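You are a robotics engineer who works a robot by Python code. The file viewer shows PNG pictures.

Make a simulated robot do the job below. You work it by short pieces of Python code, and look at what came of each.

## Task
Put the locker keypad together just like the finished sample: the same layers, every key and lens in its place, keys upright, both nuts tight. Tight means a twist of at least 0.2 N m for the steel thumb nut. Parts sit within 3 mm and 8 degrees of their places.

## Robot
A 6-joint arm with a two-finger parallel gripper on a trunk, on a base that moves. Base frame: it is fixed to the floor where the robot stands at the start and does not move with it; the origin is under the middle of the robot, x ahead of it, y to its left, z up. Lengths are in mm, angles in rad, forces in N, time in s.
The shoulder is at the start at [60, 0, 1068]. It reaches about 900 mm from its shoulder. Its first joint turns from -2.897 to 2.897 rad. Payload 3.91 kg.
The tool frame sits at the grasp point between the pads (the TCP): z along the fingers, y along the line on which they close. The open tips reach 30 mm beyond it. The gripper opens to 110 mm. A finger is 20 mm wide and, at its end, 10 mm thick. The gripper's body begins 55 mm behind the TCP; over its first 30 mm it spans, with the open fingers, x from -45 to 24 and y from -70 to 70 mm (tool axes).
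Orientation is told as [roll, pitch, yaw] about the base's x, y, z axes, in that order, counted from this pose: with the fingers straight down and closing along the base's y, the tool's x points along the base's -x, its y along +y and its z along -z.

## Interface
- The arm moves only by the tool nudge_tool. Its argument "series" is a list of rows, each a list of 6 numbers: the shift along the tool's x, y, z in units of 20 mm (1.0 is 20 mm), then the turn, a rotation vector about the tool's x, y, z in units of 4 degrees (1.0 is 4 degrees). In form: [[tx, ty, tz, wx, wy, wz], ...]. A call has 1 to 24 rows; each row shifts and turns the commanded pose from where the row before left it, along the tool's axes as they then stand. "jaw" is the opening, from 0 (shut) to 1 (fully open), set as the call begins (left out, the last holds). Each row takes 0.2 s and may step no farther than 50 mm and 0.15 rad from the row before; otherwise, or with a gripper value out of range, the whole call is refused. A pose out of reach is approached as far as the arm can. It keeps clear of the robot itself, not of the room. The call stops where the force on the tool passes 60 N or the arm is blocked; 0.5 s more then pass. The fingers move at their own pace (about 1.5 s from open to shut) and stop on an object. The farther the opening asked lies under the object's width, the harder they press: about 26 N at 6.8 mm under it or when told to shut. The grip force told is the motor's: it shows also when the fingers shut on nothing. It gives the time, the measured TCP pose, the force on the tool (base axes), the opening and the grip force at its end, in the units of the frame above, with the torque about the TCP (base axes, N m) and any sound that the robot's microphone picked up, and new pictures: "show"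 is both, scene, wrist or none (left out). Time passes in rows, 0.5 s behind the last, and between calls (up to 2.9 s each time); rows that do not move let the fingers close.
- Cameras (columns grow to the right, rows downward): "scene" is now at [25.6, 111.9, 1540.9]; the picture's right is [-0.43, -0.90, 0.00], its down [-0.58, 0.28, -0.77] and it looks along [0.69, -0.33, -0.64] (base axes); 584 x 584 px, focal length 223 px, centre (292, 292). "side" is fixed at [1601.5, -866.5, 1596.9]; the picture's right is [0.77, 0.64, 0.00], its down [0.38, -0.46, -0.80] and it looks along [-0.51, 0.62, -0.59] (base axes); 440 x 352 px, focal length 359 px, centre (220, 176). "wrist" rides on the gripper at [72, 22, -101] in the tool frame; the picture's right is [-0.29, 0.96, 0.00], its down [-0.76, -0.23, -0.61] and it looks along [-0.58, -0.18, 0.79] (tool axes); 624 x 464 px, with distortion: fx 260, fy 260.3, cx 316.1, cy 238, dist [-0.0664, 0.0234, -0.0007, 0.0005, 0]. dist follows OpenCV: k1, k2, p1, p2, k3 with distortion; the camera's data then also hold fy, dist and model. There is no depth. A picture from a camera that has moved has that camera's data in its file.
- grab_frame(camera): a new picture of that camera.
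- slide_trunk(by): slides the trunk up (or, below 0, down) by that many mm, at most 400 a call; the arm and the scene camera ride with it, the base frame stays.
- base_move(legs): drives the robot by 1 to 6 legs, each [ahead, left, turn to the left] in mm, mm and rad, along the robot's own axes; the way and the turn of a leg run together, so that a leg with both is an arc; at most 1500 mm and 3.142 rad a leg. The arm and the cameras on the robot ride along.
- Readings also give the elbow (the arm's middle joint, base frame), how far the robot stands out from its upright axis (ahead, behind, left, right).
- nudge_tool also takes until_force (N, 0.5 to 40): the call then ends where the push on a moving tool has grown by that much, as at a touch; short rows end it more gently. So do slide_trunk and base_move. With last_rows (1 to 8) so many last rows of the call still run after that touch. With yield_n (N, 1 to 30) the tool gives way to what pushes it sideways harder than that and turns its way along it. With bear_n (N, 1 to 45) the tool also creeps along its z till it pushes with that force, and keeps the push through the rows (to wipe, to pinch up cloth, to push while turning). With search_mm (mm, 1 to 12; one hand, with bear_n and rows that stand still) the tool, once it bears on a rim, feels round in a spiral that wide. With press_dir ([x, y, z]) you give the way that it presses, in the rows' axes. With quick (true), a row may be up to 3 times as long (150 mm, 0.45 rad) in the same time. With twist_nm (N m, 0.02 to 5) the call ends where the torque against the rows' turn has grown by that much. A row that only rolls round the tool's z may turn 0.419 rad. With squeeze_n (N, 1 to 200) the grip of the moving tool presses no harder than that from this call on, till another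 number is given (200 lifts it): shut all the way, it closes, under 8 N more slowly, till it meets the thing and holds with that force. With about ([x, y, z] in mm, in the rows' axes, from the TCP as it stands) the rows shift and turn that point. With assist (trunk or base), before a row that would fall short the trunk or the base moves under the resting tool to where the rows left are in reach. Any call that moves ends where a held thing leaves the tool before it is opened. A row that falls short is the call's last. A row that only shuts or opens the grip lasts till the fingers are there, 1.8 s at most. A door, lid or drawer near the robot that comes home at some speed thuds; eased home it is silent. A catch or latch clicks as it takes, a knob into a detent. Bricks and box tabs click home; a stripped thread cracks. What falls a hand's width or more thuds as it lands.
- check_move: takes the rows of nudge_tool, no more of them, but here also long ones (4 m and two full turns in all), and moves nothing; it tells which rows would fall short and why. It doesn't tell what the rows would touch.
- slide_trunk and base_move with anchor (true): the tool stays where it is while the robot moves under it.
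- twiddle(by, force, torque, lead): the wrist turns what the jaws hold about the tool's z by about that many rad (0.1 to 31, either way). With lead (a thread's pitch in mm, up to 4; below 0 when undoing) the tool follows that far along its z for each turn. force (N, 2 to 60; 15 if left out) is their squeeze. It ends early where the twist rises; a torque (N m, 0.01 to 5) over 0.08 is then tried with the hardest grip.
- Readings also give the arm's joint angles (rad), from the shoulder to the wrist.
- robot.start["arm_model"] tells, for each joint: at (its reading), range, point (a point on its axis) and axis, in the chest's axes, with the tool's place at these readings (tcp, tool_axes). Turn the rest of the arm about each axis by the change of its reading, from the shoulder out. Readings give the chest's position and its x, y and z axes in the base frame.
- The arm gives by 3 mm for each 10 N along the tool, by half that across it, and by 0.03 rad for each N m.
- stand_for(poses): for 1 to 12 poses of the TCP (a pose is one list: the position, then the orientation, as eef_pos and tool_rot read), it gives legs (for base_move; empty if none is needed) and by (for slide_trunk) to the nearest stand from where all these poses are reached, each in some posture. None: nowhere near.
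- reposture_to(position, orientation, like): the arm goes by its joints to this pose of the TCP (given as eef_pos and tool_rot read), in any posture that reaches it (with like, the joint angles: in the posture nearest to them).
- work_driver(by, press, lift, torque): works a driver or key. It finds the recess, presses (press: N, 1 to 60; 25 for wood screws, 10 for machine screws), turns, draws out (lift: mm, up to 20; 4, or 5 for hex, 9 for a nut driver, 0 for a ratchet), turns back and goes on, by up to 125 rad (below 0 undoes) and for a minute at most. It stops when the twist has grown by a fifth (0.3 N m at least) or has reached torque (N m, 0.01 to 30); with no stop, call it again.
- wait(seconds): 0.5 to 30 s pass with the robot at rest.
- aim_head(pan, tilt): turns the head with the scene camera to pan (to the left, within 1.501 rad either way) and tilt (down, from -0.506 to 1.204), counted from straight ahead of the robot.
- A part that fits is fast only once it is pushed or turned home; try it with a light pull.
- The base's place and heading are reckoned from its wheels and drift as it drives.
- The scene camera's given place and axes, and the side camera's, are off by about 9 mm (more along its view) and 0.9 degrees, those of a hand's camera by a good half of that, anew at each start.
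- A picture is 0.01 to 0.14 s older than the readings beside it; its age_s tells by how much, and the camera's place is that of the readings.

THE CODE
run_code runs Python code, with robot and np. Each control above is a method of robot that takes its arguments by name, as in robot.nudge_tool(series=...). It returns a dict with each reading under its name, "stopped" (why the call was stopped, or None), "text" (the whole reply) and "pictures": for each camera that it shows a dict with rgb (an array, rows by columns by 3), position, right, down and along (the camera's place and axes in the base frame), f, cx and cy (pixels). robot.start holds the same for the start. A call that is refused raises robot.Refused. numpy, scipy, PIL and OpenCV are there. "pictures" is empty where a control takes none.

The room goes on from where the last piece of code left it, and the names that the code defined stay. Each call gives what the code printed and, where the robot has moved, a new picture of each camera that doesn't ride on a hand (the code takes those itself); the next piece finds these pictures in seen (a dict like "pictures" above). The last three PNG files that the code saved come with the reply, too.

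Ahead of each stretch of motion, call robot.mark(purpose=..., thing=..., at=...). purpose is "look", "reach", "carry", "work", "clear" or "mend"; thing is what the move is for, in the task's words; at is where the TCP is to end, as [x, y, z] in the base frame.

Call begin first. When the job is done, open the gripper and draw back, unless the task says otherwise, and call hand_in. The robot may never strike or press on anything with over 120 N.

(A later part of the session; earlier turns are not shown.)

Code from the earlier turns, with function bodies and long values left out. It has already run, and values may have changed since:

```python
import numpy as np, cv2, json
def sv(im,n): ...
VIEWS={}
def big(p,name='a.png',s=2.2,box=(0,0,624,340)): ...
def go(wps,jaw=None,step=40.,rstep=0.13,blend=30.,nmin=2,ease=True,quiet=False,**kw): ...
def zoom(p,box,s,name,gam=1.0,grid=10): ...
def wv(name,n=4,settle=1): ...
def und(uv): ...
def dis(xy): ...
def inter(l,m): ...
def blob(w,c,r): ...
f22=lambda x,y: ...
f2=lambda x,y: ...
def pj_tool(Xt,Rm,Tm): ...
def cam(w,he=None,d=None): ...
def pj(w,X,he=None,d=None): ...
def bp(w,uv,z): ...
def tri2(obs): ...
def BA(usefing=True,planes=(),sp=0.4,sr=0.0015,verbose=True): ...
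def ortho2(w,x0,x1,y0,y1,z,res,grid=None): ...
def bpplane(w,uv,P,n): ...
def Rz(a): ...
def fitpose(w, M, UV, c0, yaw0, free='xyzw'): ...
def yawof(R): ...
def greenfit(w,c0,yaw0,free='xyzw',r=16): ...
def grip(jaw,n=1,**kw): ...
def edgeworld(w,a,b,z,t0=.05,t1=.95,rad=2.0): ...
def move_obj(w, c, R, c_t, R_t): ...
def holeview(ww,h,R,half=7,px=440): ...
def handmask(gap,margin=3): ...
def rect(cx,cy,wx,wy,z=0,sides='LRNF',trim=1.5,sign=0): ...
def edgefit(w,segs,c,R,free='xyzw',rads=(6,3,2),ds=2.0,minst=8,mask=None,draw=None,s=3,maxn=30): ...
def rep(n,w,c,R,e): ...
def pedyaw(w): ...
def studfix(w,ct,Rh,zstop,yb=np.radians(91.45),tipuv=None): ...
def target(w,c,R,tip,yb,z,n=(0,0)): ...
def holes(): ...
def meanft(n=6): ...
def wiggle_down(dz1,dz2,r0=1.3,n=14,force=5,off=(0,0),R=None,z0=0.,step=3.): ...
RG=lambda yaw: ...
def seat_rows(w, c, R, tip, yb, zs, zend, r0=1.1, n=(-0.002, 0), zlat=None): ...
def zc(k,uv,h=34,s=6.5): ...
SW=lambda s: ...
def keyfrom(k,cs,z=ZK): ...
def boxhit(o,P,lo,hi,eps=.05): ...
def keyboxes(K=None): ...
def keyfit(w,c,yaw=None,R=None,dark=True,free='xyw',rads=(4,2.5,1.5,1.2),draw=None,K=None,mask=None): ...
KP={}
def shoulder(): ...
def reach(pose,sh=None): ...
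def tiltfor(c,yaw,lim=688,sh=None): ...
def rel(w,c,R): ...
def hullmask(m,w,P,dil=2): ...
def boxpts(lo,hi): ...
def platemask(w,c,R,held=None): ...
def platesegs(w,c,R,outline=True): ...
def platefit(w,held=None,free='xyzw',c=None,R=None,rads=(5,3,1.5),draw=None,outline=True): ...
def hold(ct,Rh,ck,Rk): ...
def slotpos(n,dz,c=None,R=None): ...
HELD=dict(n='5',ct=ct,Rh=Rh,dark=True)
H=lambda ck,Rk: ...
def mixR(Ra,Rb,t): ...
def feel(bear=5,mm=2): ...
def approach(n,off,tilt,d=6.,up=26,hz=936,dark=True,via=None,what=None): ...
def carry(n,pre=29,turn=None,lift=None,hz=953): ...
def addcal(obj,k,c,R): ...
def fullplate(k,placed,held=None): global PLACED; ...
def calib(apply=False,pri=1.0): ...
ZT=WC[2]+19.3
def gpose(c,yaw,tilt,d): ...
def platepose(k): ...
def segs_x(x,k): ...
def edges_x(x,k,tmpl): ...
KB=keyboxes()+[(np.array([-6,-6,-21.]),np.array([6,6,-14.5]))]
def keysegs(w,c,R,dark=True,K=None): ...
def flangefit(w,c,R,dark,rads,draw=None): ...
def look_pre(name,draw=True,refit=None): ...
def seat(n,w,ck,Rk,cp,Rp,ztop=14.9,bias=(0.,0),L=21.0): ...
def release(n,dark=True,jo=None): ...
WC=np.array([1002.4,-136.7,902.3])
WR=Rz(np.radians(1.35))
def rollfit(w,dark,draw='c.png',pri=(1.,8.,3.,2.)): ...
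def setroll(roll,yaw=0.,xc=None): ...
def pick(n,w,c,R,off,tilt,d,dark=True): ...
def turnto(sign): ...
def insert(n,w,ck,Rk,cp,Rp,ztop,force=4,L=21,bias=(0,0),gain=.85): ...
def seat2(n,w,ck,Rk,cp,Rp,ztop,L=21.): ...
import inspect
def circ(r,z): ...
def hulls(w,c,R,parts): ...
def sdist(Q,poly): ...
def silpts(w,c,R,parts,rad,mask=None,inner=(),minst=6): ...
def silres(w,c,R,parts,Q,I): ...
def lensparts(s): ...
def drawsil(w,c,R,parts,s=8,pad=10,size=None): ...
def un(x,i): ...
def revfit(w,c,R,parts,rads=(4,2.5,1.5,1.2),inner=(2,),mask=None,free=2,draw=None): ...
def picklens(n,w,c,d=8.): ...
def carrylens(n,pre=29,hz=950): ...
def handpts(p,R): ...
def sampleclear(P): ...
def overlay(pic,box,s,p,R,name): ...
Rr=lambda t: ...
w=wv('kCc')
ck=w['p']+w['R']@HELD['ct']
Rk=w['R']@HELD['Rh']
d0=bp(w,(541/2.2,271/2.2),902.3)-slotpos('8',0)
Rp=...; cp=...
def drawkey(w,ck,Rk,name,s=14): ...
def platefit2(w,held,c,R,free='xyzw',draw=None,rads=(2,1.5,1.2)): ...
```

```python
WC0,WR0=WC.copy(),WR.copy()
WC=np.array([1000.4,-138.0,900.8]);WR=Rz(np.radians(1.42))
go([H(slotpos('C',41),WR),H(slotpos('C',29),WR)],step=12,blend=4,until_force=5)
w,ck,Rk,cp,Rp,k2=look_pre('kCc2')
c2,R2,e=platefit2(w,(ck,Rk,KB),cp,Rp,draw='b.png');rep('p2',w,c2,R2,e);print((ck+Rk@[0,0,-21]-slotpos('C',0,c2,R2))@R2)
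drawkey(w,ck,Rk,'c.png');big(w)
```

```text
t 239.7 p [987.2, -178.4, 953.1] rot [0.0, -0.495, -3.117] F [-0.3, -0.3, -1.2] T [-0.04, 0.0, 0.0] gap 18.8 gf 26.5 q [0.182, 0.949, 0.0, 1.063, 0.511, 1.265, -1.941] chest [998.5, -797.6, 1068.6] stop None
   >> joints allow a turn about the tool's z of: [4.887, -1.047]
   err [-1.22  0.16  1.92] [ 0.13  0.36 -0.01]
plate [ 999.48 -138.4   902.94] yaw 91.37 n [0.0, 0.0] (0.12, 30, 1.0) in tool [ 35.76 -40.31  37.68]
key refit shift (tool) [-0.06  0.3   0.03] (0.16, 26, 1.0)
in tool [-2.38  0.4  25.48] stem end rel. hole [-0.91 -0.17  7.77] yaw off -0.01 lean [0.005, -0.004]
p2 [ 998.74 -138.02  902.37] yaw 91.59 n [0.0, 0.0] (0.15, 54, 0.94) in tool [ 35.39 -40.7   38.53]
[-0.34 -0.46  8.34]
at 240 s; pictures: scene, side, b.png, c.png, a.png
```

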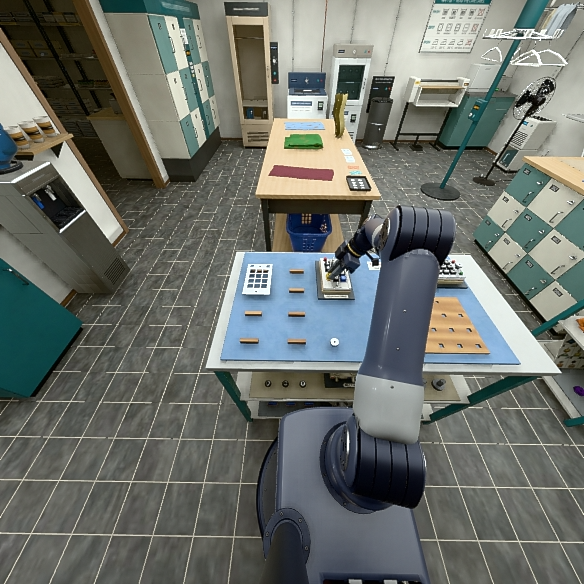

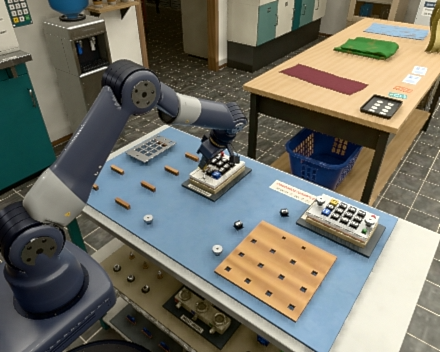

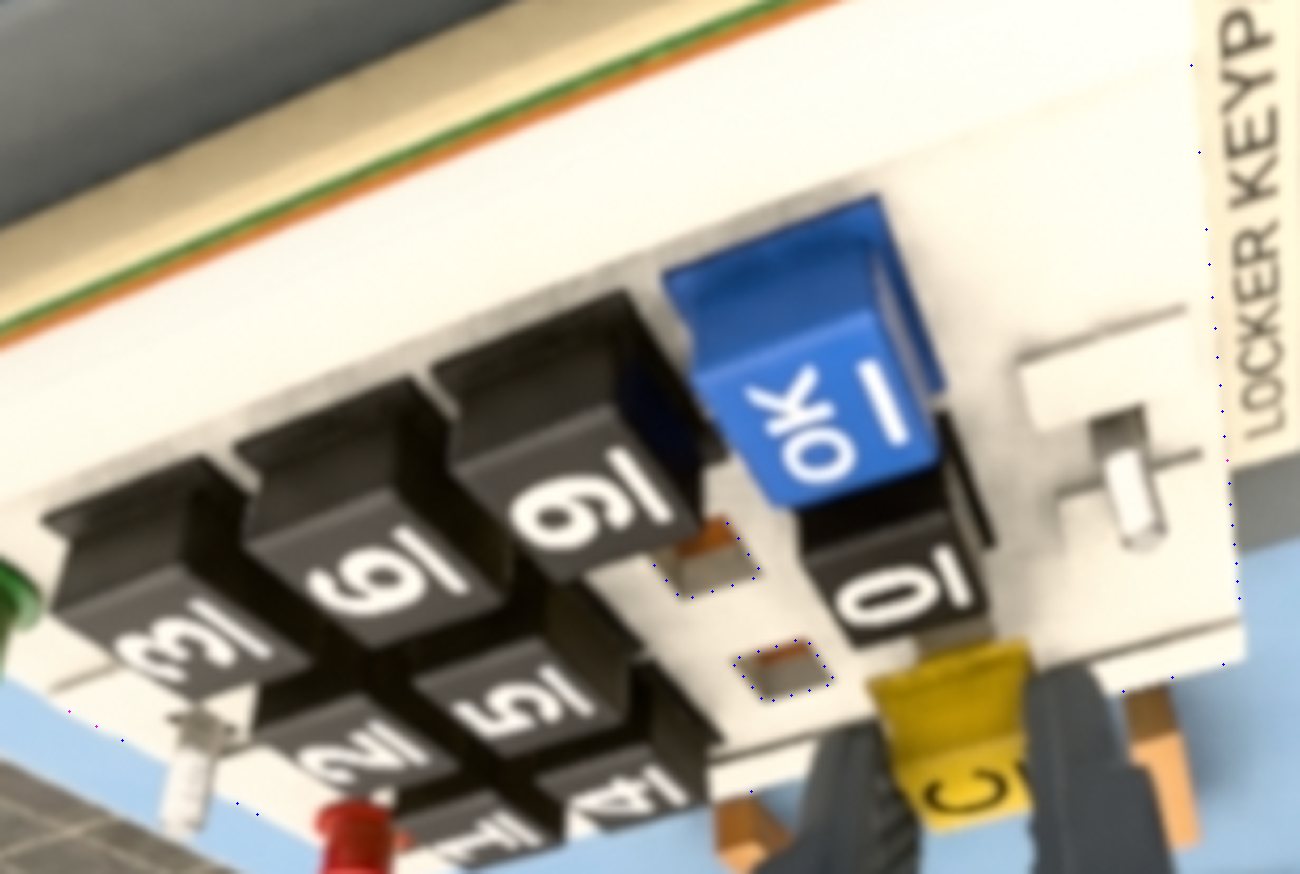

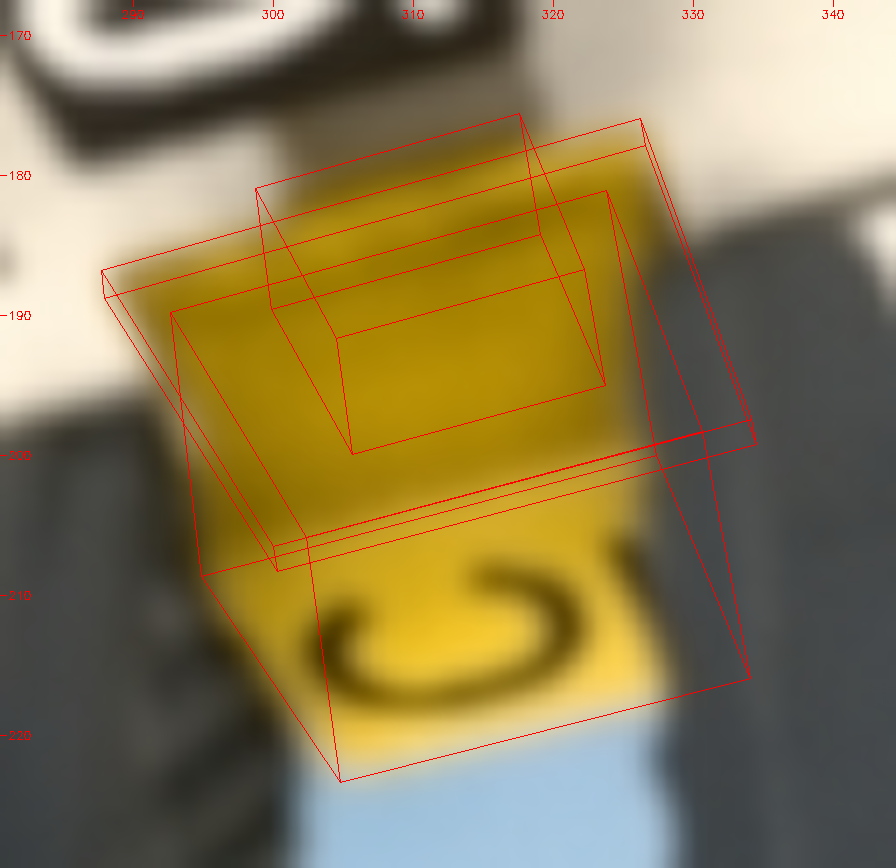

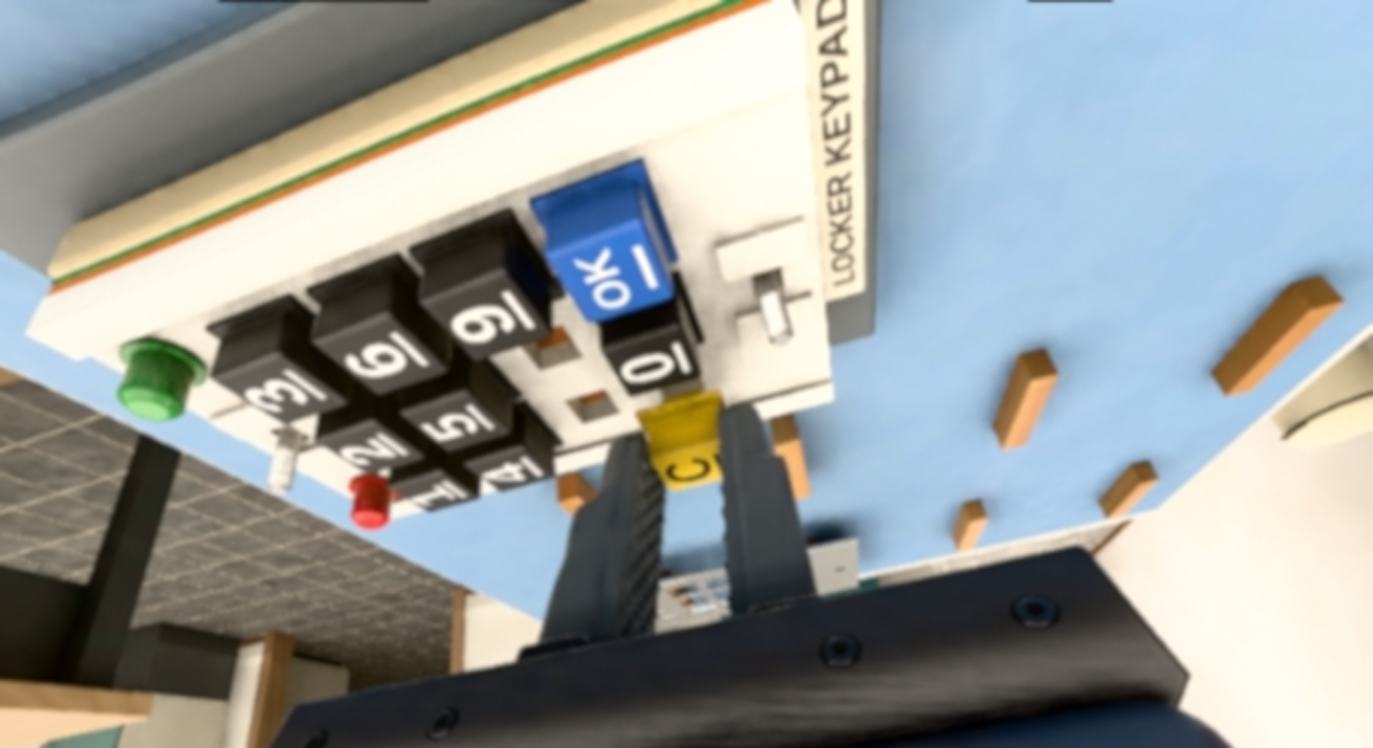

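```python
cp=(cp+c2)/2;Rp=Rz(np.radians(1.45));WC=np.array([999.5,-138.1,902.2])
top=seat2('C',w,ck,Rk,cp,Rp,15.2)
if top<17.5:
    w=release('C',dark=False,jo=30/110)
```

```text
t 241.3 p [989.7, -178.5, 946.6] rot [0.001, -0.483, -3.117] F [0.8, -0.4, 0.6] T [0.0, 0.0, -0.03] gap 18.8 gf 26.0 q [0.178, 0.958, 0.0, 1.063, 0.503, 1.253, -1.939] chest [998.6, -797.6, 1068.5] stop stopped in row 5: the force on the tool changed by as much as was asked; the commanded pose now lies on the row's line, as far along as the tool got
   >> joints allow a turn about the tool's z of: [4.887, -1.047]
   >> stopped in row 5: the force on the tool changed by as much as was asked; the commanded pose now lies on the row's line, as far along as the tool got
plate [1001.39 -138.74  902.86] yaw 91.28 n [0.0, 0.0] (0.1, 23, 1.0) in tool [ 31.37 -39.68  32.18]
in tool [-2.38  0.4  25.48] stem end rel. hole [0.38 0.44 0.64] yaw off 0.05 lean [-0.005, -0.002]
t 243.5 p [988.0, -178.3, 940.7] rot [0.001, -0.483, -3.117] F [0.4, -0.8, 1.7] T [0.0, 0.01, 0.03] gap 18.8 gf 25.6 q [0.178, 0.967, 0.0, 1.066, 0.506, 1.241, -1.946] chest [998.6, -797.7, 1068.6] stop None
   >> joints allow a turn about the tool's z of: [4.887, -1.047]
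plate [1000.57 -138.44  902.63] yaw 91.44 n [0.0, 0.0] (0.12, 18, 1.0) in tool [ 28.46 -39.64  26.65]
in tool [-2.38  0.4  25.48] stem end rel. hole [ 0.32  0.53 -5.61] yaw off -0.05 lean [-0.005, -0.002]
cap top over plate 15.4
t 244.1 p [987.5, -178.8, 939.3] rot [0.002, -0.484, -3.119] F [-0.7, 1.1, 0.0] T [-0.03, -0.01, 0.0] gap 29.8 gf 0.1 q [0.178, 0.97, 0.0, 1.066, 0.508, 1.241, -1.948] chest [998.5, -797.6, 1068.5] stop None
   >> mean force: [0.29, -0.14, 0.67]
   >> joints allow a turn about the tool's z of: [4.887, -1.047]
plate [1002.72 -139.23  904.3 ] yaw 90.76 n [0.0, 0.0] (0.05, 12, 1.0) in tool [ 29.19 -38.84  23.15]
at 244 s; pictures: scene, side, c.png, a.png
```

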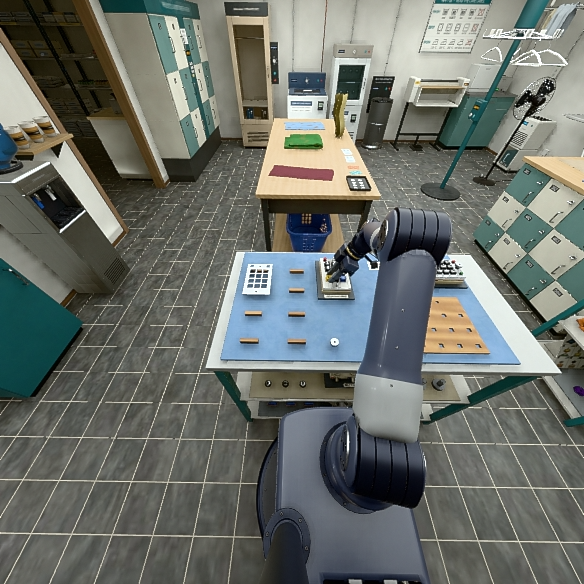

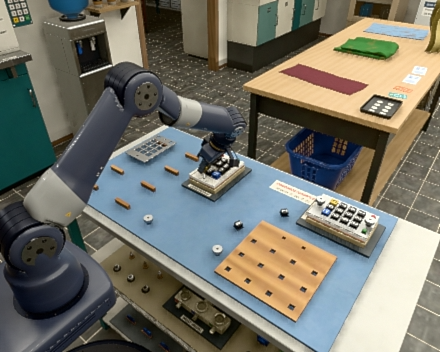

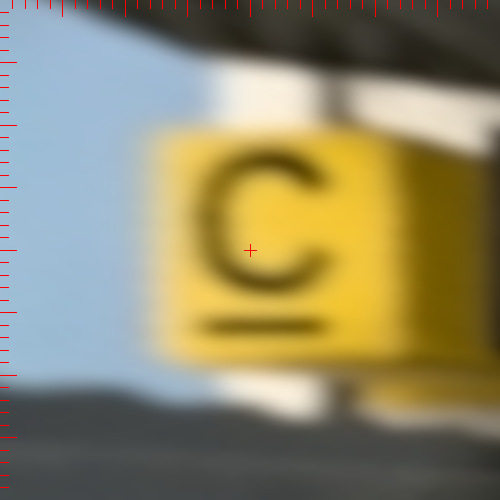

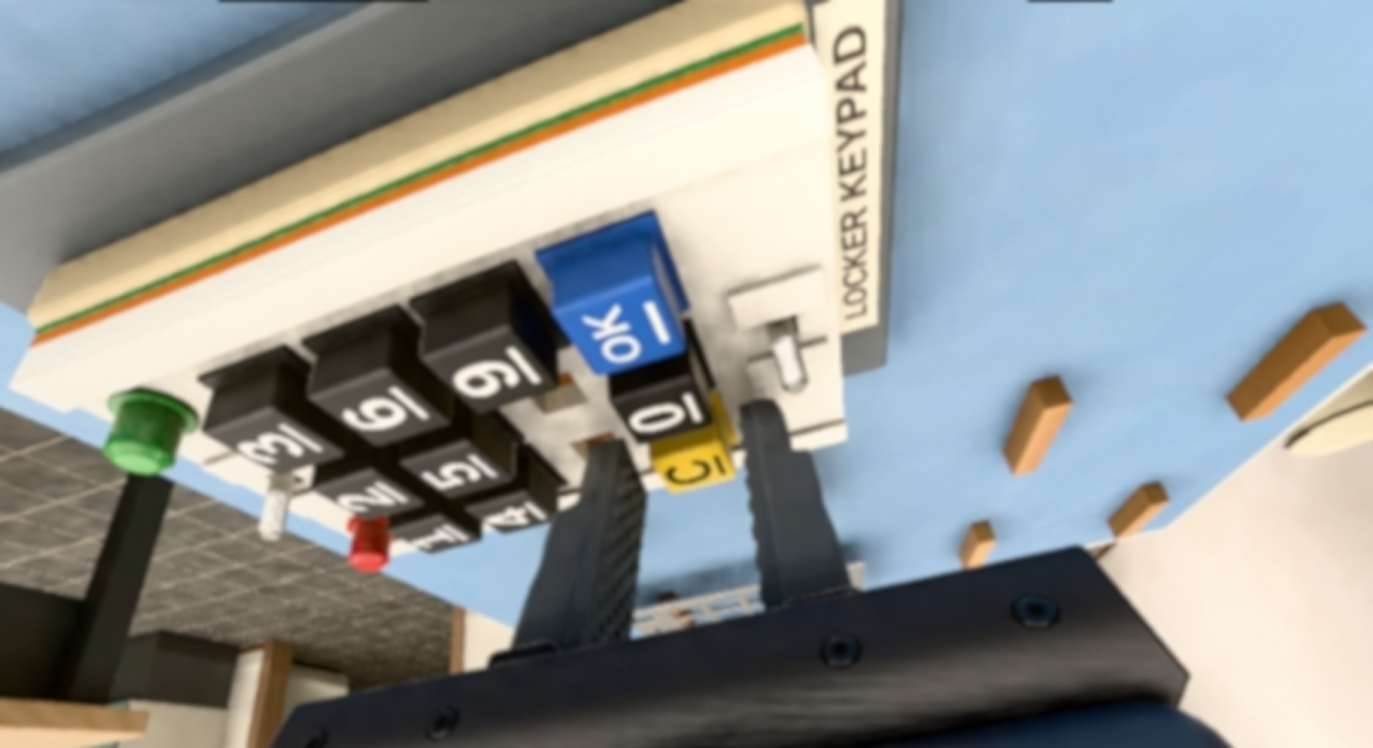

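```python
DRIFT=np.array([-2.,-1.3,0]);WC=np.array([1000.4,-138.1,902.3])
for n in('7','8'): KP[n]=(KP[n][0]+DRIFT,KP[n][1])
out=approach('7',0,0,d=6,hz=946)
```

```text
21 every row is in reach [575, 631, 646]
t 248.8 p [1272.0, -155.3, 932.1] rot [-0.005, 0.004, 0.778] F [-0.6, 0.0, 1.0] T [0.0, -0.02, 0.04] gap 29.8 gf 0.1 q [0.464, 1.169, 0.0, 0.614, -0.003, 1.361, 0.354] chest [999.1, -797.5, 1068.6] stop None
   >> joints allow a turn about the tool's z of: [2.618, -3.316]
   err [-0.33  1.57  1.4 ] [-0.37 -0.04  0.32]
7 [1270.86 -157.01  880.2 ] yaw 44.78 n [0.0, 0.0] (0.12, 54, 0.94) in tool [ 1.1   0.12 50.99]
at 249 s; pictures: scene, side, a.png, b.png
```

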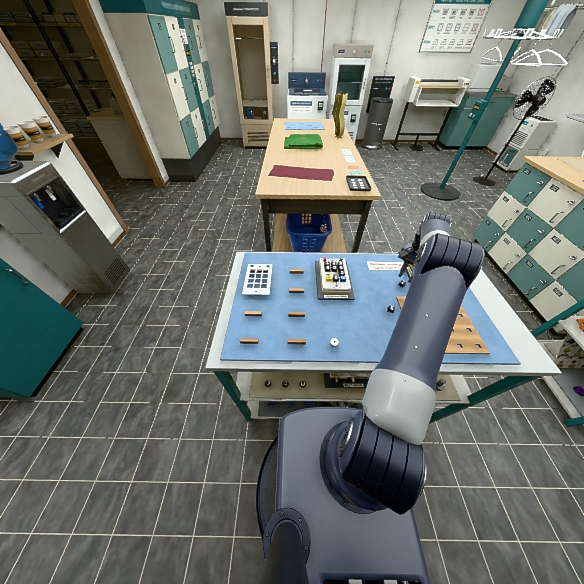

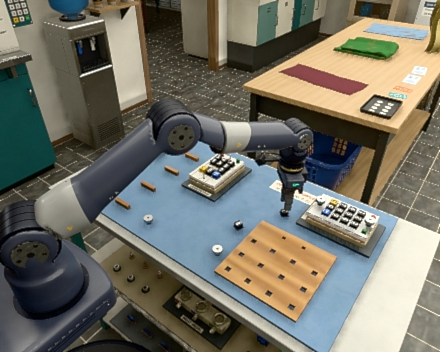

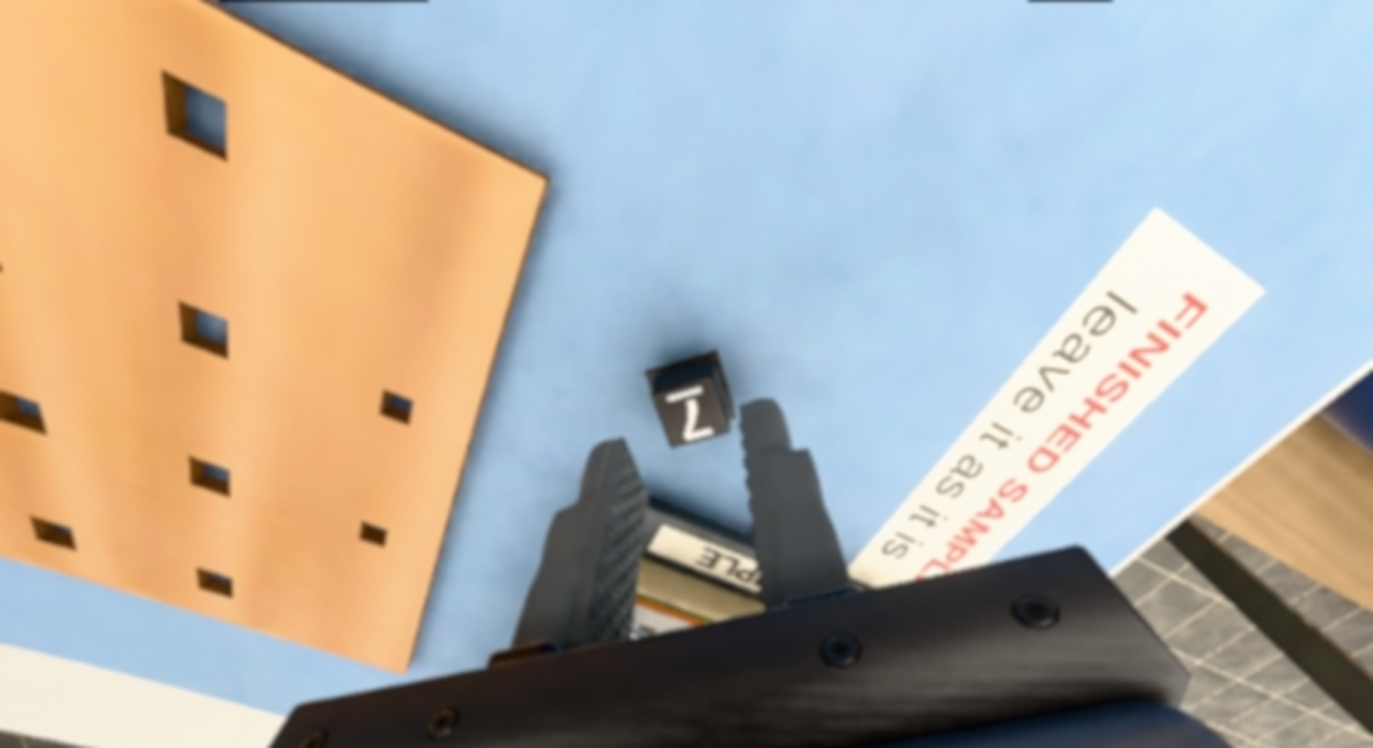

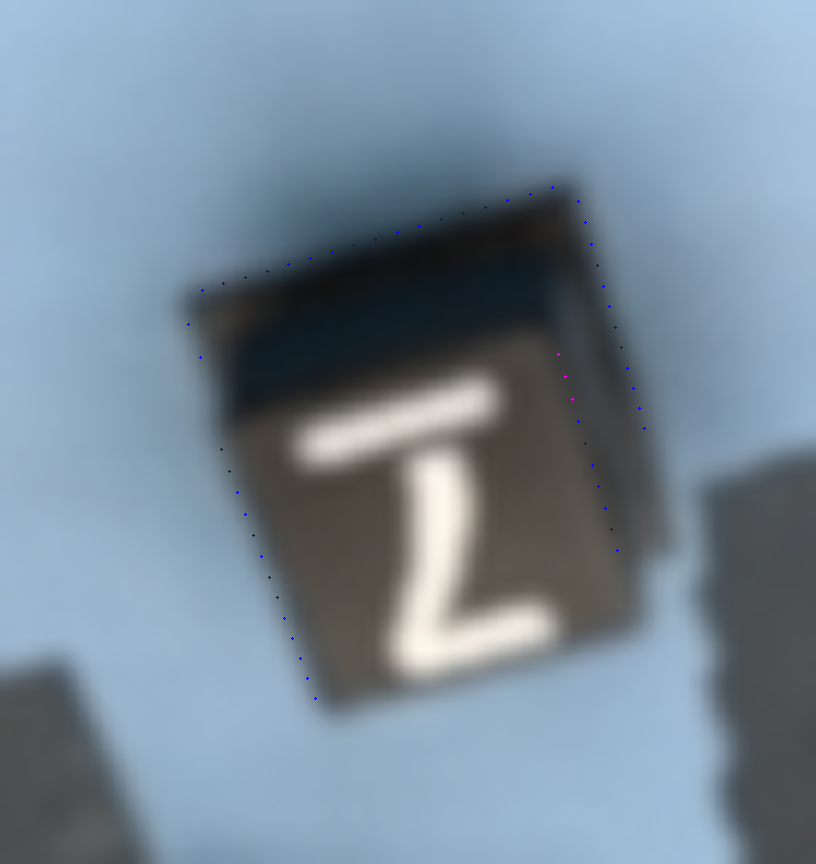

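```python
w,c,R,e=out
ok=pick('7',w,c,R,0,0,6.);print(ok)
if ok:
    carry('7',pre=30)
    w,ck,Rk,cp,Rp,k2=look_pre('k7c');big(w)
```

```text
t 251.0 p [1271.1, -156.3, 905.8] rot [0.007, -0.008, 0.78] F [-0.5, 0.1, 0.5] T [0.0, -0.01, 0.03] gap 18.9 gf 18.5 q [0.466, 1.187, 0.0, 0.663, 0.005, 1.283, 0.349] chest [999.1, -797.5, 1068.6] stop None
   >> mean force: [0.18, 0.04, 0.07]
   >> joints allow a turn about the tool's z of: [2.618, -3.316]
z readings [-0.18  0.49 -0.61  0.3 ]
held [1271.85 -156.36  880.02] yaw 44.67 n [0.0, 0.0] (0.07, 23, 1.0) in tool [-0.13  0.13 25.12]
True
10 every row is in reach [644, 602, 595, 592]
t 253.6 p [970.8, -153.1, 956.5] rot [0.007, -0.002, 1.592] F [-0.1, -0.4, 0.1] T [-0.01, 0.0, -0.01] gap 18.9 gf 26.0 q [-0.014, 0.955, 0.0, 0.955, 0.009, 1.23, 0.017] chest [998.2, -797.5, 1068.6] stop None
   >> joints allow a turn about the tool's z of: [2.967, -2.967]
   err [-3.23 -0.59 -0.91] [-0.17  0.06 -0.2 ]
plate [ 998.82 -137.25  901.16] yaw 91.14 n [0.0, 0.0] (0.04, 21, 1.0) in tool [-14.31 -27.44  55.43]
key refit shift (tool) [ 0.14 -0.1  -0.  ] (0.33, 23, 1.0)
in tool [-0.03  0.06 25.12] stem end rel. hole [-0.33 -0.86  9.5 ] yaw off -0.07 lean [0.001, 0.005]
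at 254 s; pictures: scene, side, b.png, c.png, a.png
```

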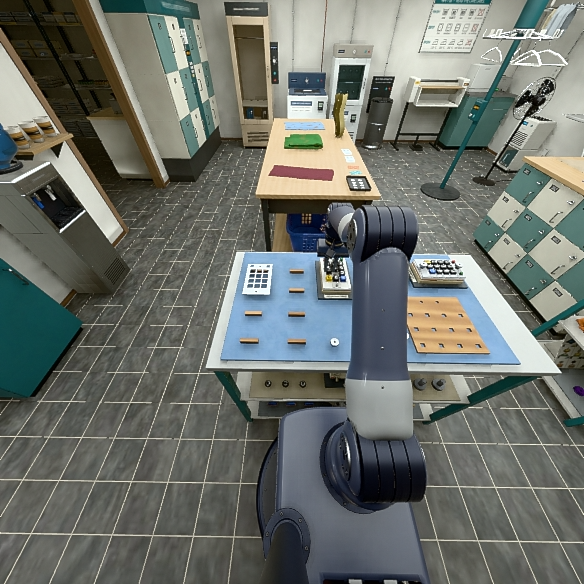

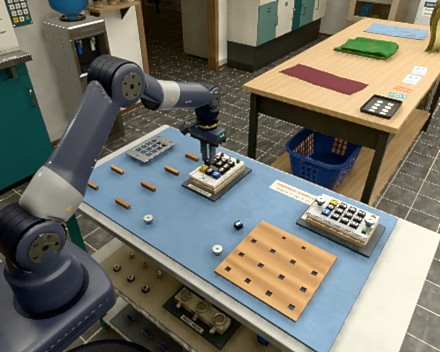

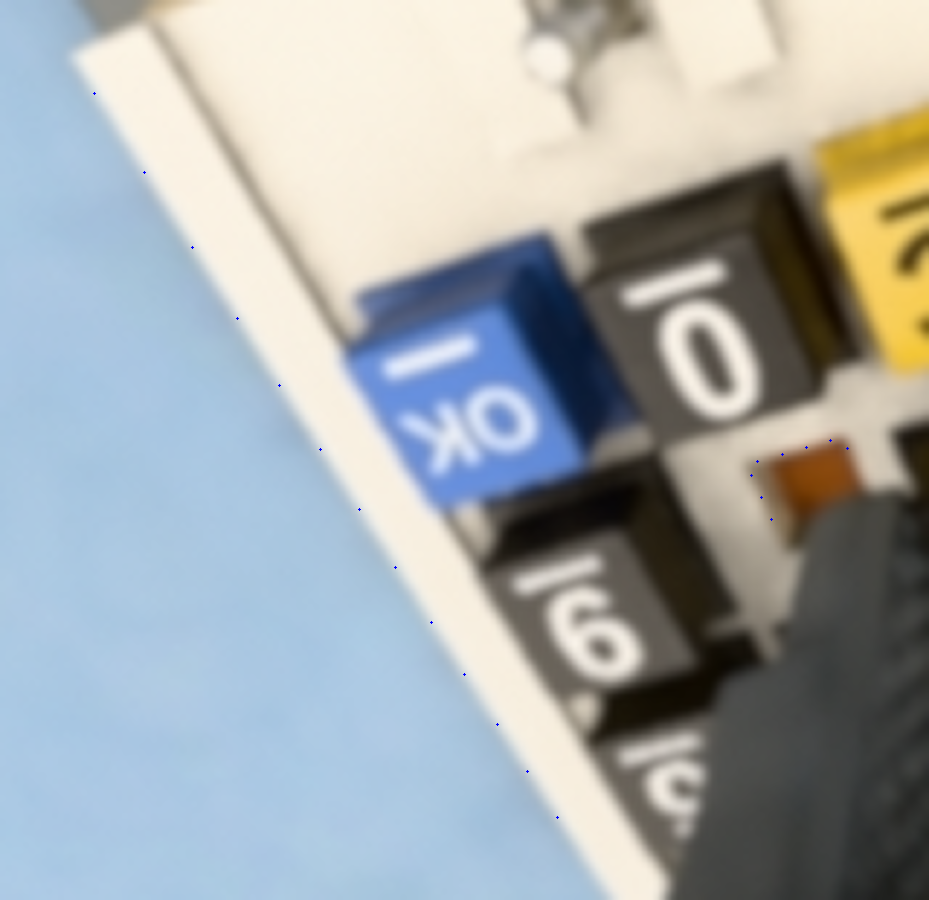

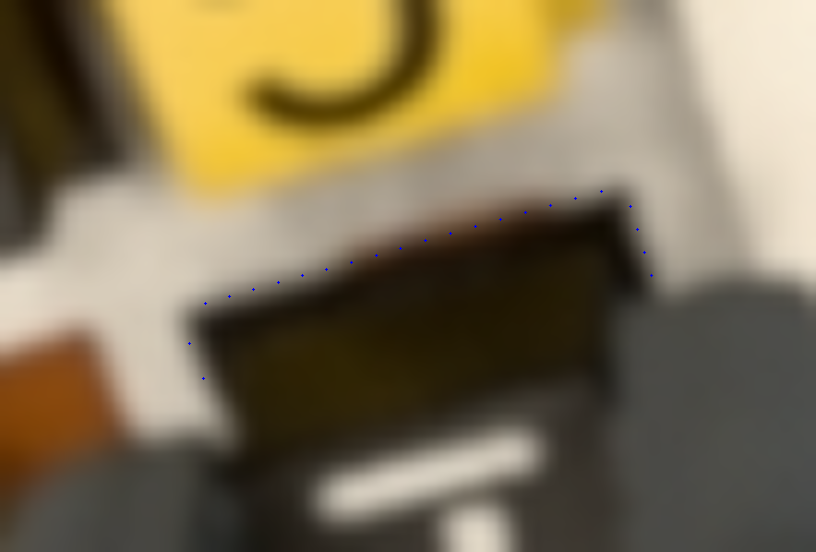

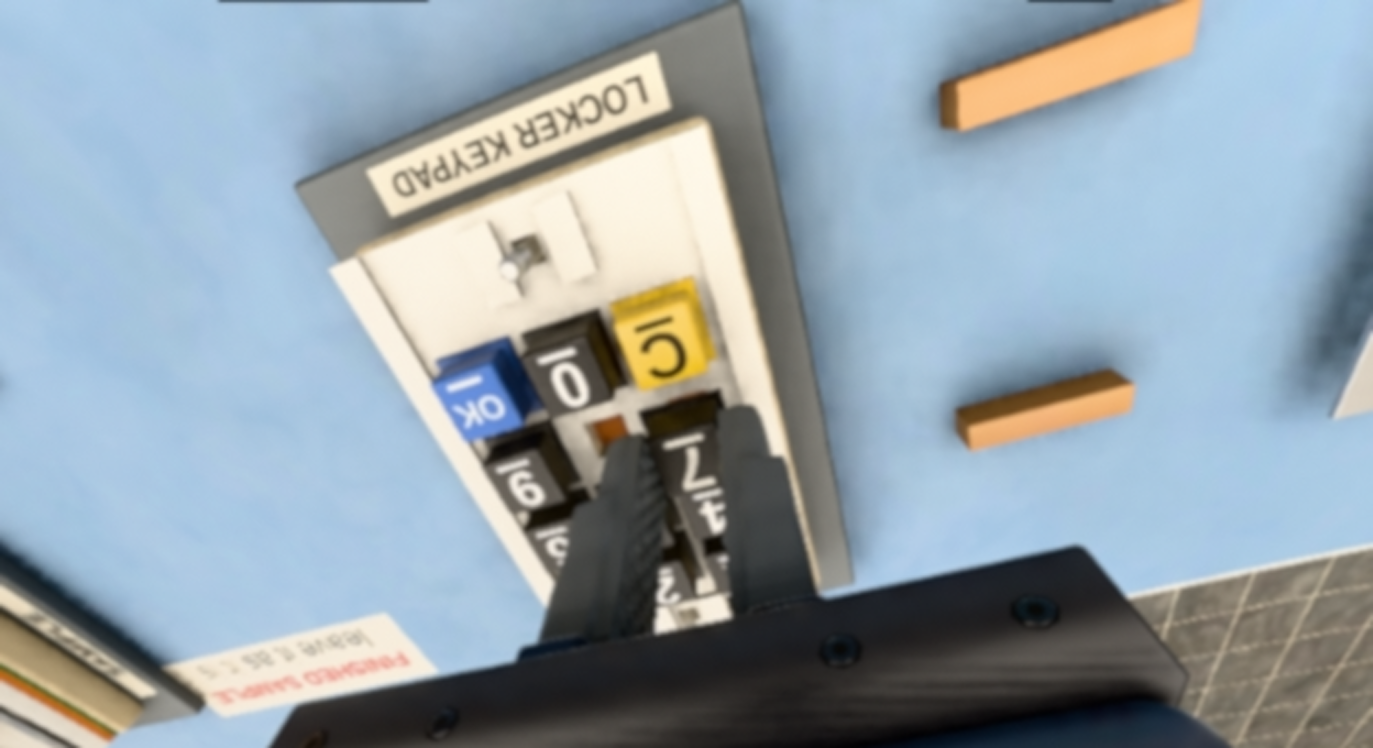

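```python
cp,Rp,e=platefit(w,(ck,Rk,KB),free='xyw',c=np.r_[cp[:2],901.8],R=Rp,rads=(2,1.5,1.2));rep('plate',w,cp,Rp,e);print((ck+Rk@[0,0,-21]-slotpos('7',0,cp,Rp))@Rp)
WC=np.array([999.6,-137.9,902.2]);WR=Rz(np.radians(1.25))
top=seat2('7',w,ck,Rk,cp,Rp,15.2)
if top<17.5:
    w=release('7',jo=30/110)
```

```text
plate [ 998.45 -137.54  901.8 ] yaw 91.12 n [0.0, 0.0] (0.11, 21, 1.0) in tool [-14.03 -27.07  54.8 ]
[ 0.04 -0.58  8.87]
t 255.3 p [970.5, -150.4, 949.5] rot [0.006, -0.008, 1.591] F [-0.2, -0.5, 0.6] T [0.0, 0.01, 0.03] gap 18.9 gf 25.7 q [-0.014, 0.963, 0.0, 0.965, 0.007, 1.203, 0.017] chest [998.2, -797.5, 1068.5] stop stopped in row 6: the force on the tool changed by as much as was asked; the commanded pose now lies on the row's line, as far along as the tool got
   >> joints allow a turn about the tool's z of: [2.967, -2.967]
   >> stopped in row 6: the force on the tool changed by as much as was asked; the commanded pose now lies on the row's line, as far along as the tool got
plate [ 999.6  -137.59  901.99] yaw 91.21 n [0.0, 0.0] (0.03, 20, 1.0) in tool [-13.34 -27.53  46.73]
in tool [-0.03  0.06 25.12] stem end rel. hole [-0.49  0.12  0.63] yaw off -0.09 lean [-0.002, -0.002]
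t 257.6 p [972.1, -150.3, 943.4] rot [0.006, -0.008, 1.591] F [-1.3, -0.6, 1.2] T [-0.02, -0.01, 0.02] gap 18.9 gf 26.1 q [-0.012, 0.972, 0.0, 0.969, 0.009, 1.19, 0.016] chest [998.2, -797.7, 1068.6] stop None
   >> joints allow a turn about the tool's z of: [2.967, -2.967]
plate [1000.05 -137.84  902.45] yaw 90.96 n [0.0, 0.0] (0.03, 18, 1.0) in tool [-13.43 -26.91  40.7 ]
in tool [-0.03  0.06 25.12] stem end rel. hole [ 0.14 -0.01 -5.35] yaw off 0.09 lean [0.0, -0.002]
cap top over plate 15.7
t 258.4 p [972.3, -150.2, 943.3] rot [-0.002, -0.007, 1.593] F [0.0, -0.2, 0.1] T [0.01, -0.03, 0.02] gap 29.8 gf 0.1 q [-0.016, 0.974, 0.0, 0.967, -0.002, 1.194, 0.023] chest [998.2, -797.5, 1068.6] stop None
   >> mean force: [-0.03, -0.17, 0.26]
   >> joints allow a turn about the tool's z of: [2.967, -2.967]
numpy/_core/fromnumeric.py:3860: RuntimeWarning: Mean of empty slice.
  return _methods._mean(a, axis=axis, dtype=dtype,
numpy/_core/_methods.py:144: RuntimeWarning: invalid value encountered in scalar divide
  ret = ret.dtype.type(ret / rcount)
plate [1015.83 -163.84  881.11] yaw 91.07 n [0.0, 0.0] (0.05, 24, 0.83) in tool [ 13.46 -41.14  61.67]
at 258 s; pictures: scene, side, c.png, a.png
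```

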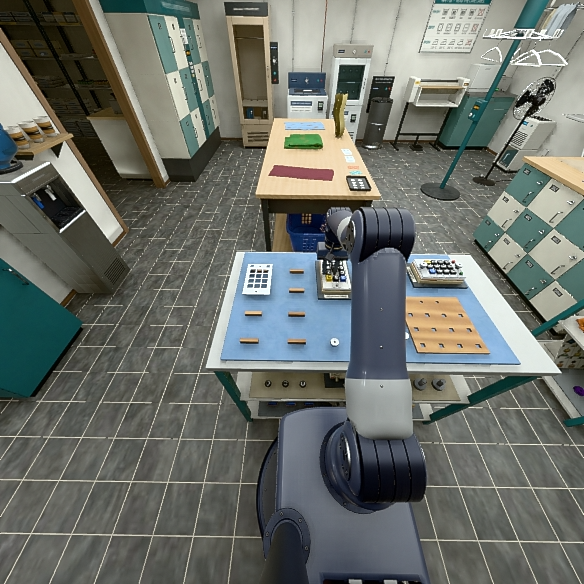

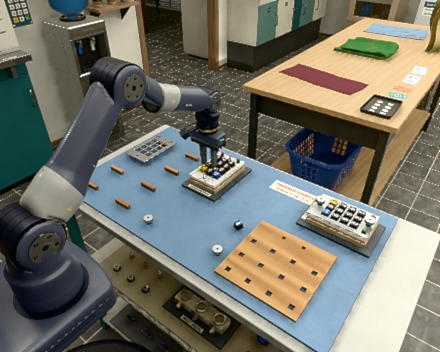

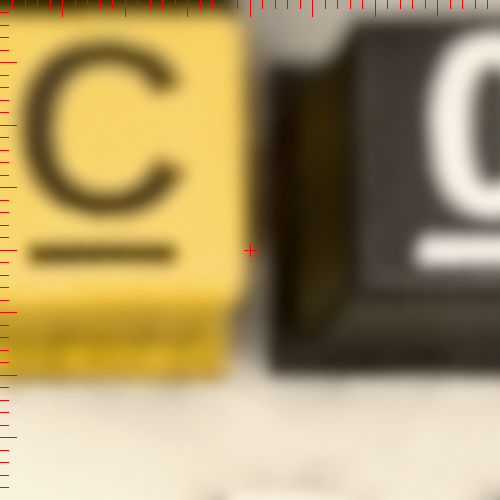

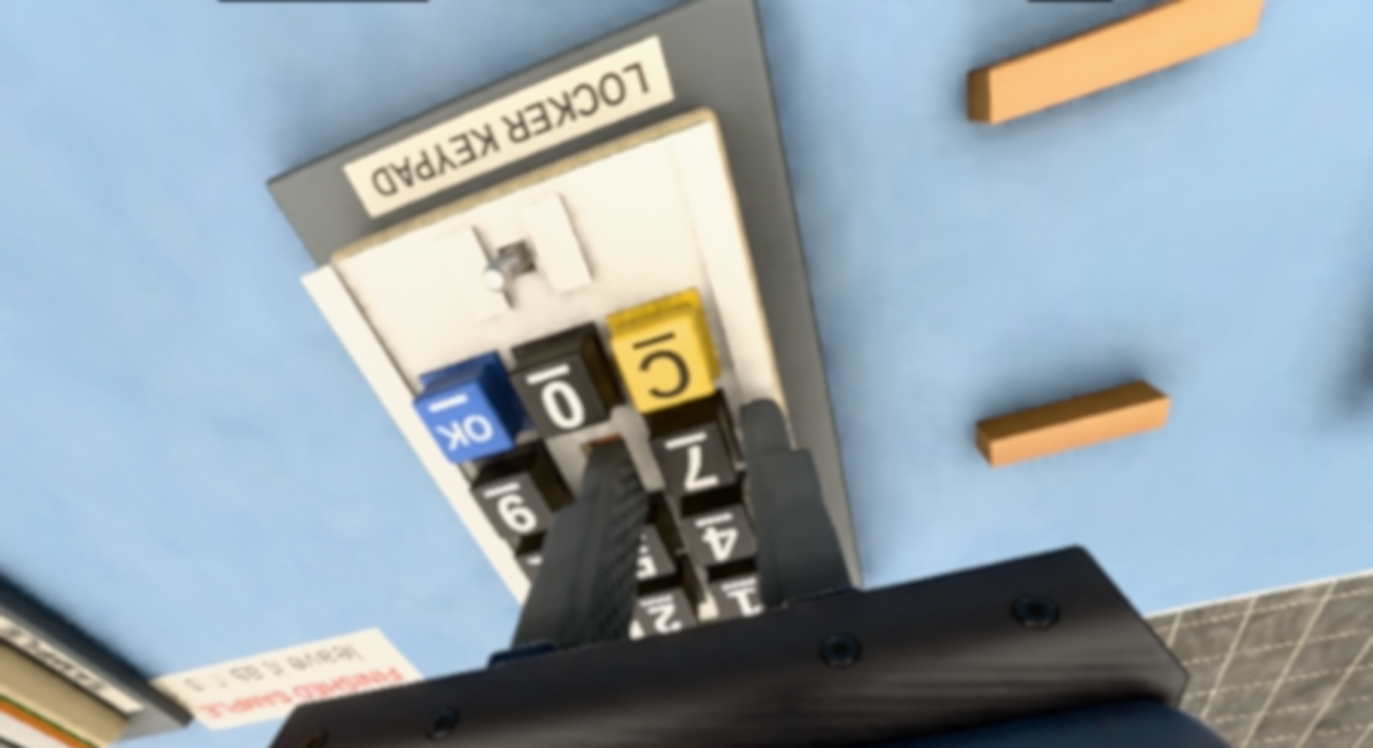

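```python
WC=np.array([999.6,-137.8,902.2]);WR=Rz(np.radians(1.2))
print(KP['8'])
out=approach('8',270,0,d=3.8,hz=940)
```

```text
(array([1197.9 , -287.27,  880.2 ]), np.float64(-1.8838951723161792))
12 every row is in reach [595, 506, 498]
t 261.2 p [1197.3, -287.4, 929.0] rot [-0.001, -0.009, 2.832] F [0.7, 0.0, -0.2] T [0.04, 0.02, 0.02] gap 29.8 gf 0.0 q [0.447, 0.777, 0.0, 1.389, 0.01, 0.974, -1.688] chest [998.9, -797.9, 1068.6] stop None
   >> joints allow a turn about the tool's z of: [4.712, -1.222]
   err [-0.6  -0.13 -3.9 ] [0.21 0.47 0.2 ]
8 [1197.7  -285.54  880.2 ] yaw -108.00 n [0.0, 0.0] (0.17, 55, 0.98) in tool [-0.73 -0.94 48.48]
at 261 s; pictures: scene, side, a.png, b.png
```

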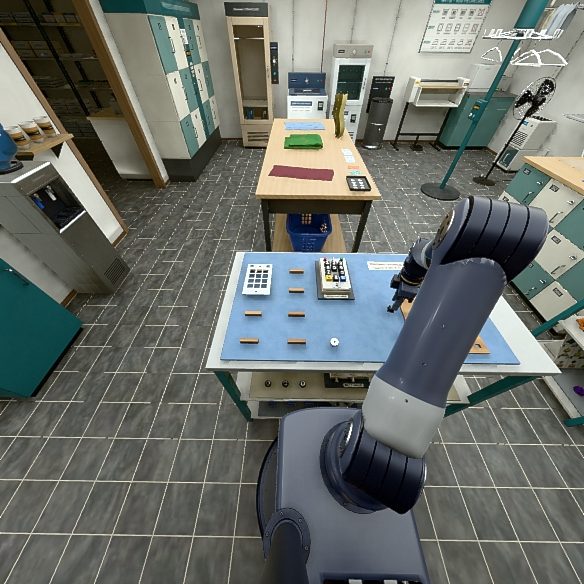

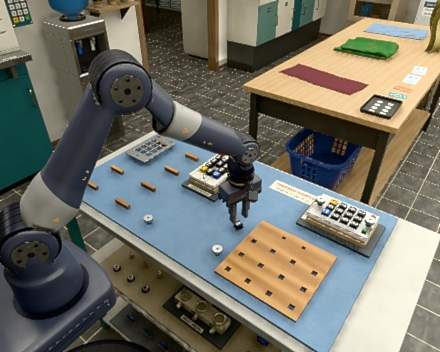

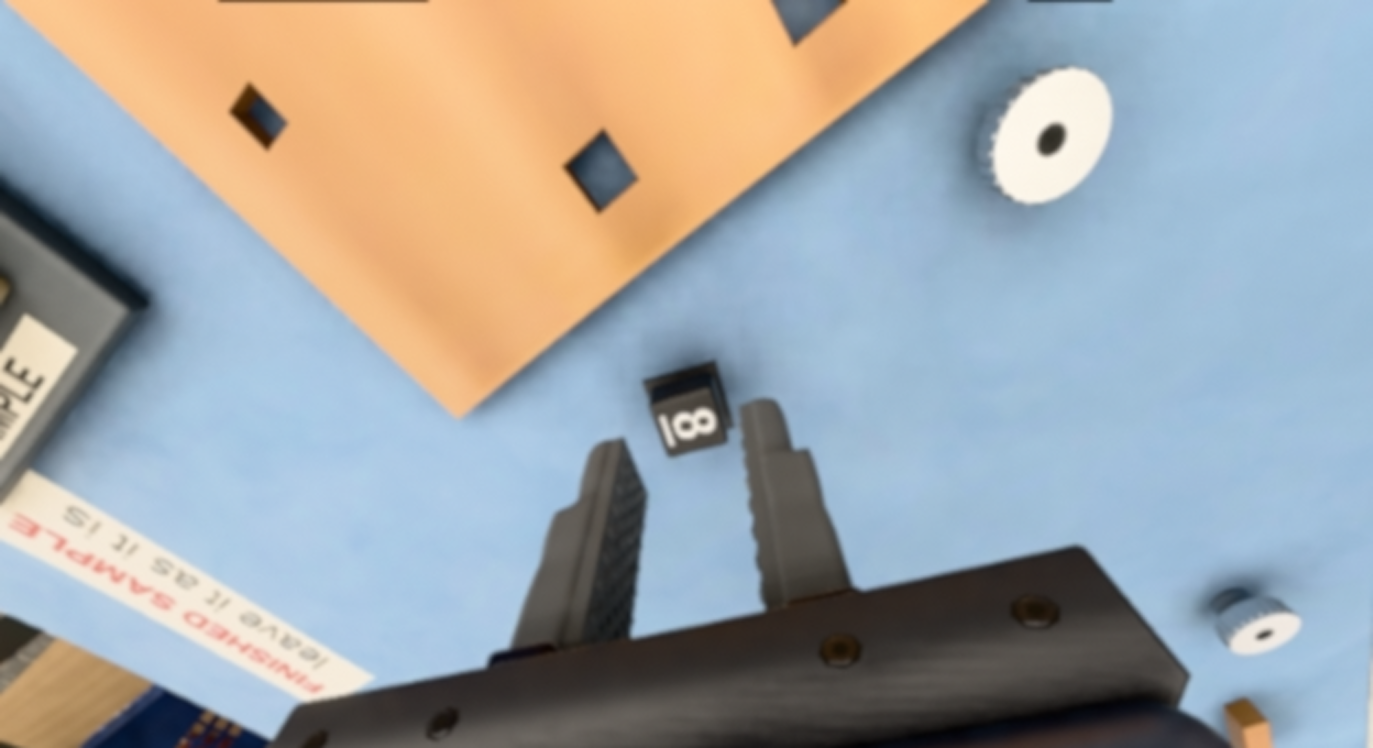

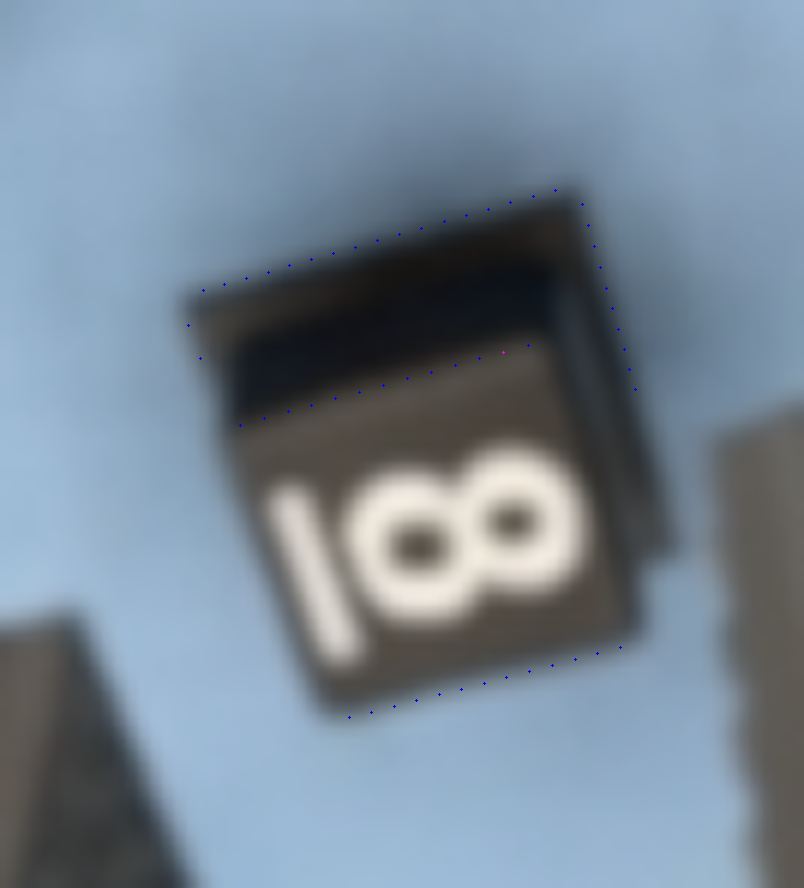

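```python
w,c,R,e=out
ok=pick('8',w,c,R,270,0,3.7);print(ok,HELD['d'])
if ok and 2.3<HELD['d']<4.6:
    carry('8',pre=36,turn=turnto(-1),hz=955)
    w=wv('k8c');big(w)
```

```text
t 264.2 p [1196.3, -285.8, 908.1] rot [0.001, 0.002, 2.822] F [-0.1, 0.8, 0.3] T [-0.03, -0.02, -0.01] gap 18.7 gf 25.8 q [0.438, 0.815, 0.0, 1.4, -0.002, 0.925, -1.662] chest [998.8, -797.9, 1068.6] stop None
   >> mean force: [0.09, 0.05, 0.19]
   >> joints allow a turn about the tool's z of: [4.538, -1.222]
z readings [ 0.39  0.5  -0.6  -0.28]
held [1195.83 -287.39  880.59] yaw -108.29 n [0.0, 0.0] (0.07, 23, 1.0) in tool [-0.04  0.59 27.4 ]
True 3.095804578363481
24 every row is in reach [499, 539, 590, 595]
t 269.5 p [999.6, -150.7, 967.4] rot [0.001, -0.002, 0.026] F [-0.5, -1.3, -0.1] T [0.03, -0.01, 0.04] gap 18.7 gf 25.9 q [0.028, 0.946, 0.0, 0.937, 0.0, 1.257, 1.543] chest [998.3, -797.6, 1068.6] stop None
   >> joints allow a turn about the tool's z of: [1.396, -4.538]
   err [-0.28  0.86  1.8 ] [ 0.03 -0.19  0.29]
at 269 s; pictures: scene, side, c.png, a.png
```

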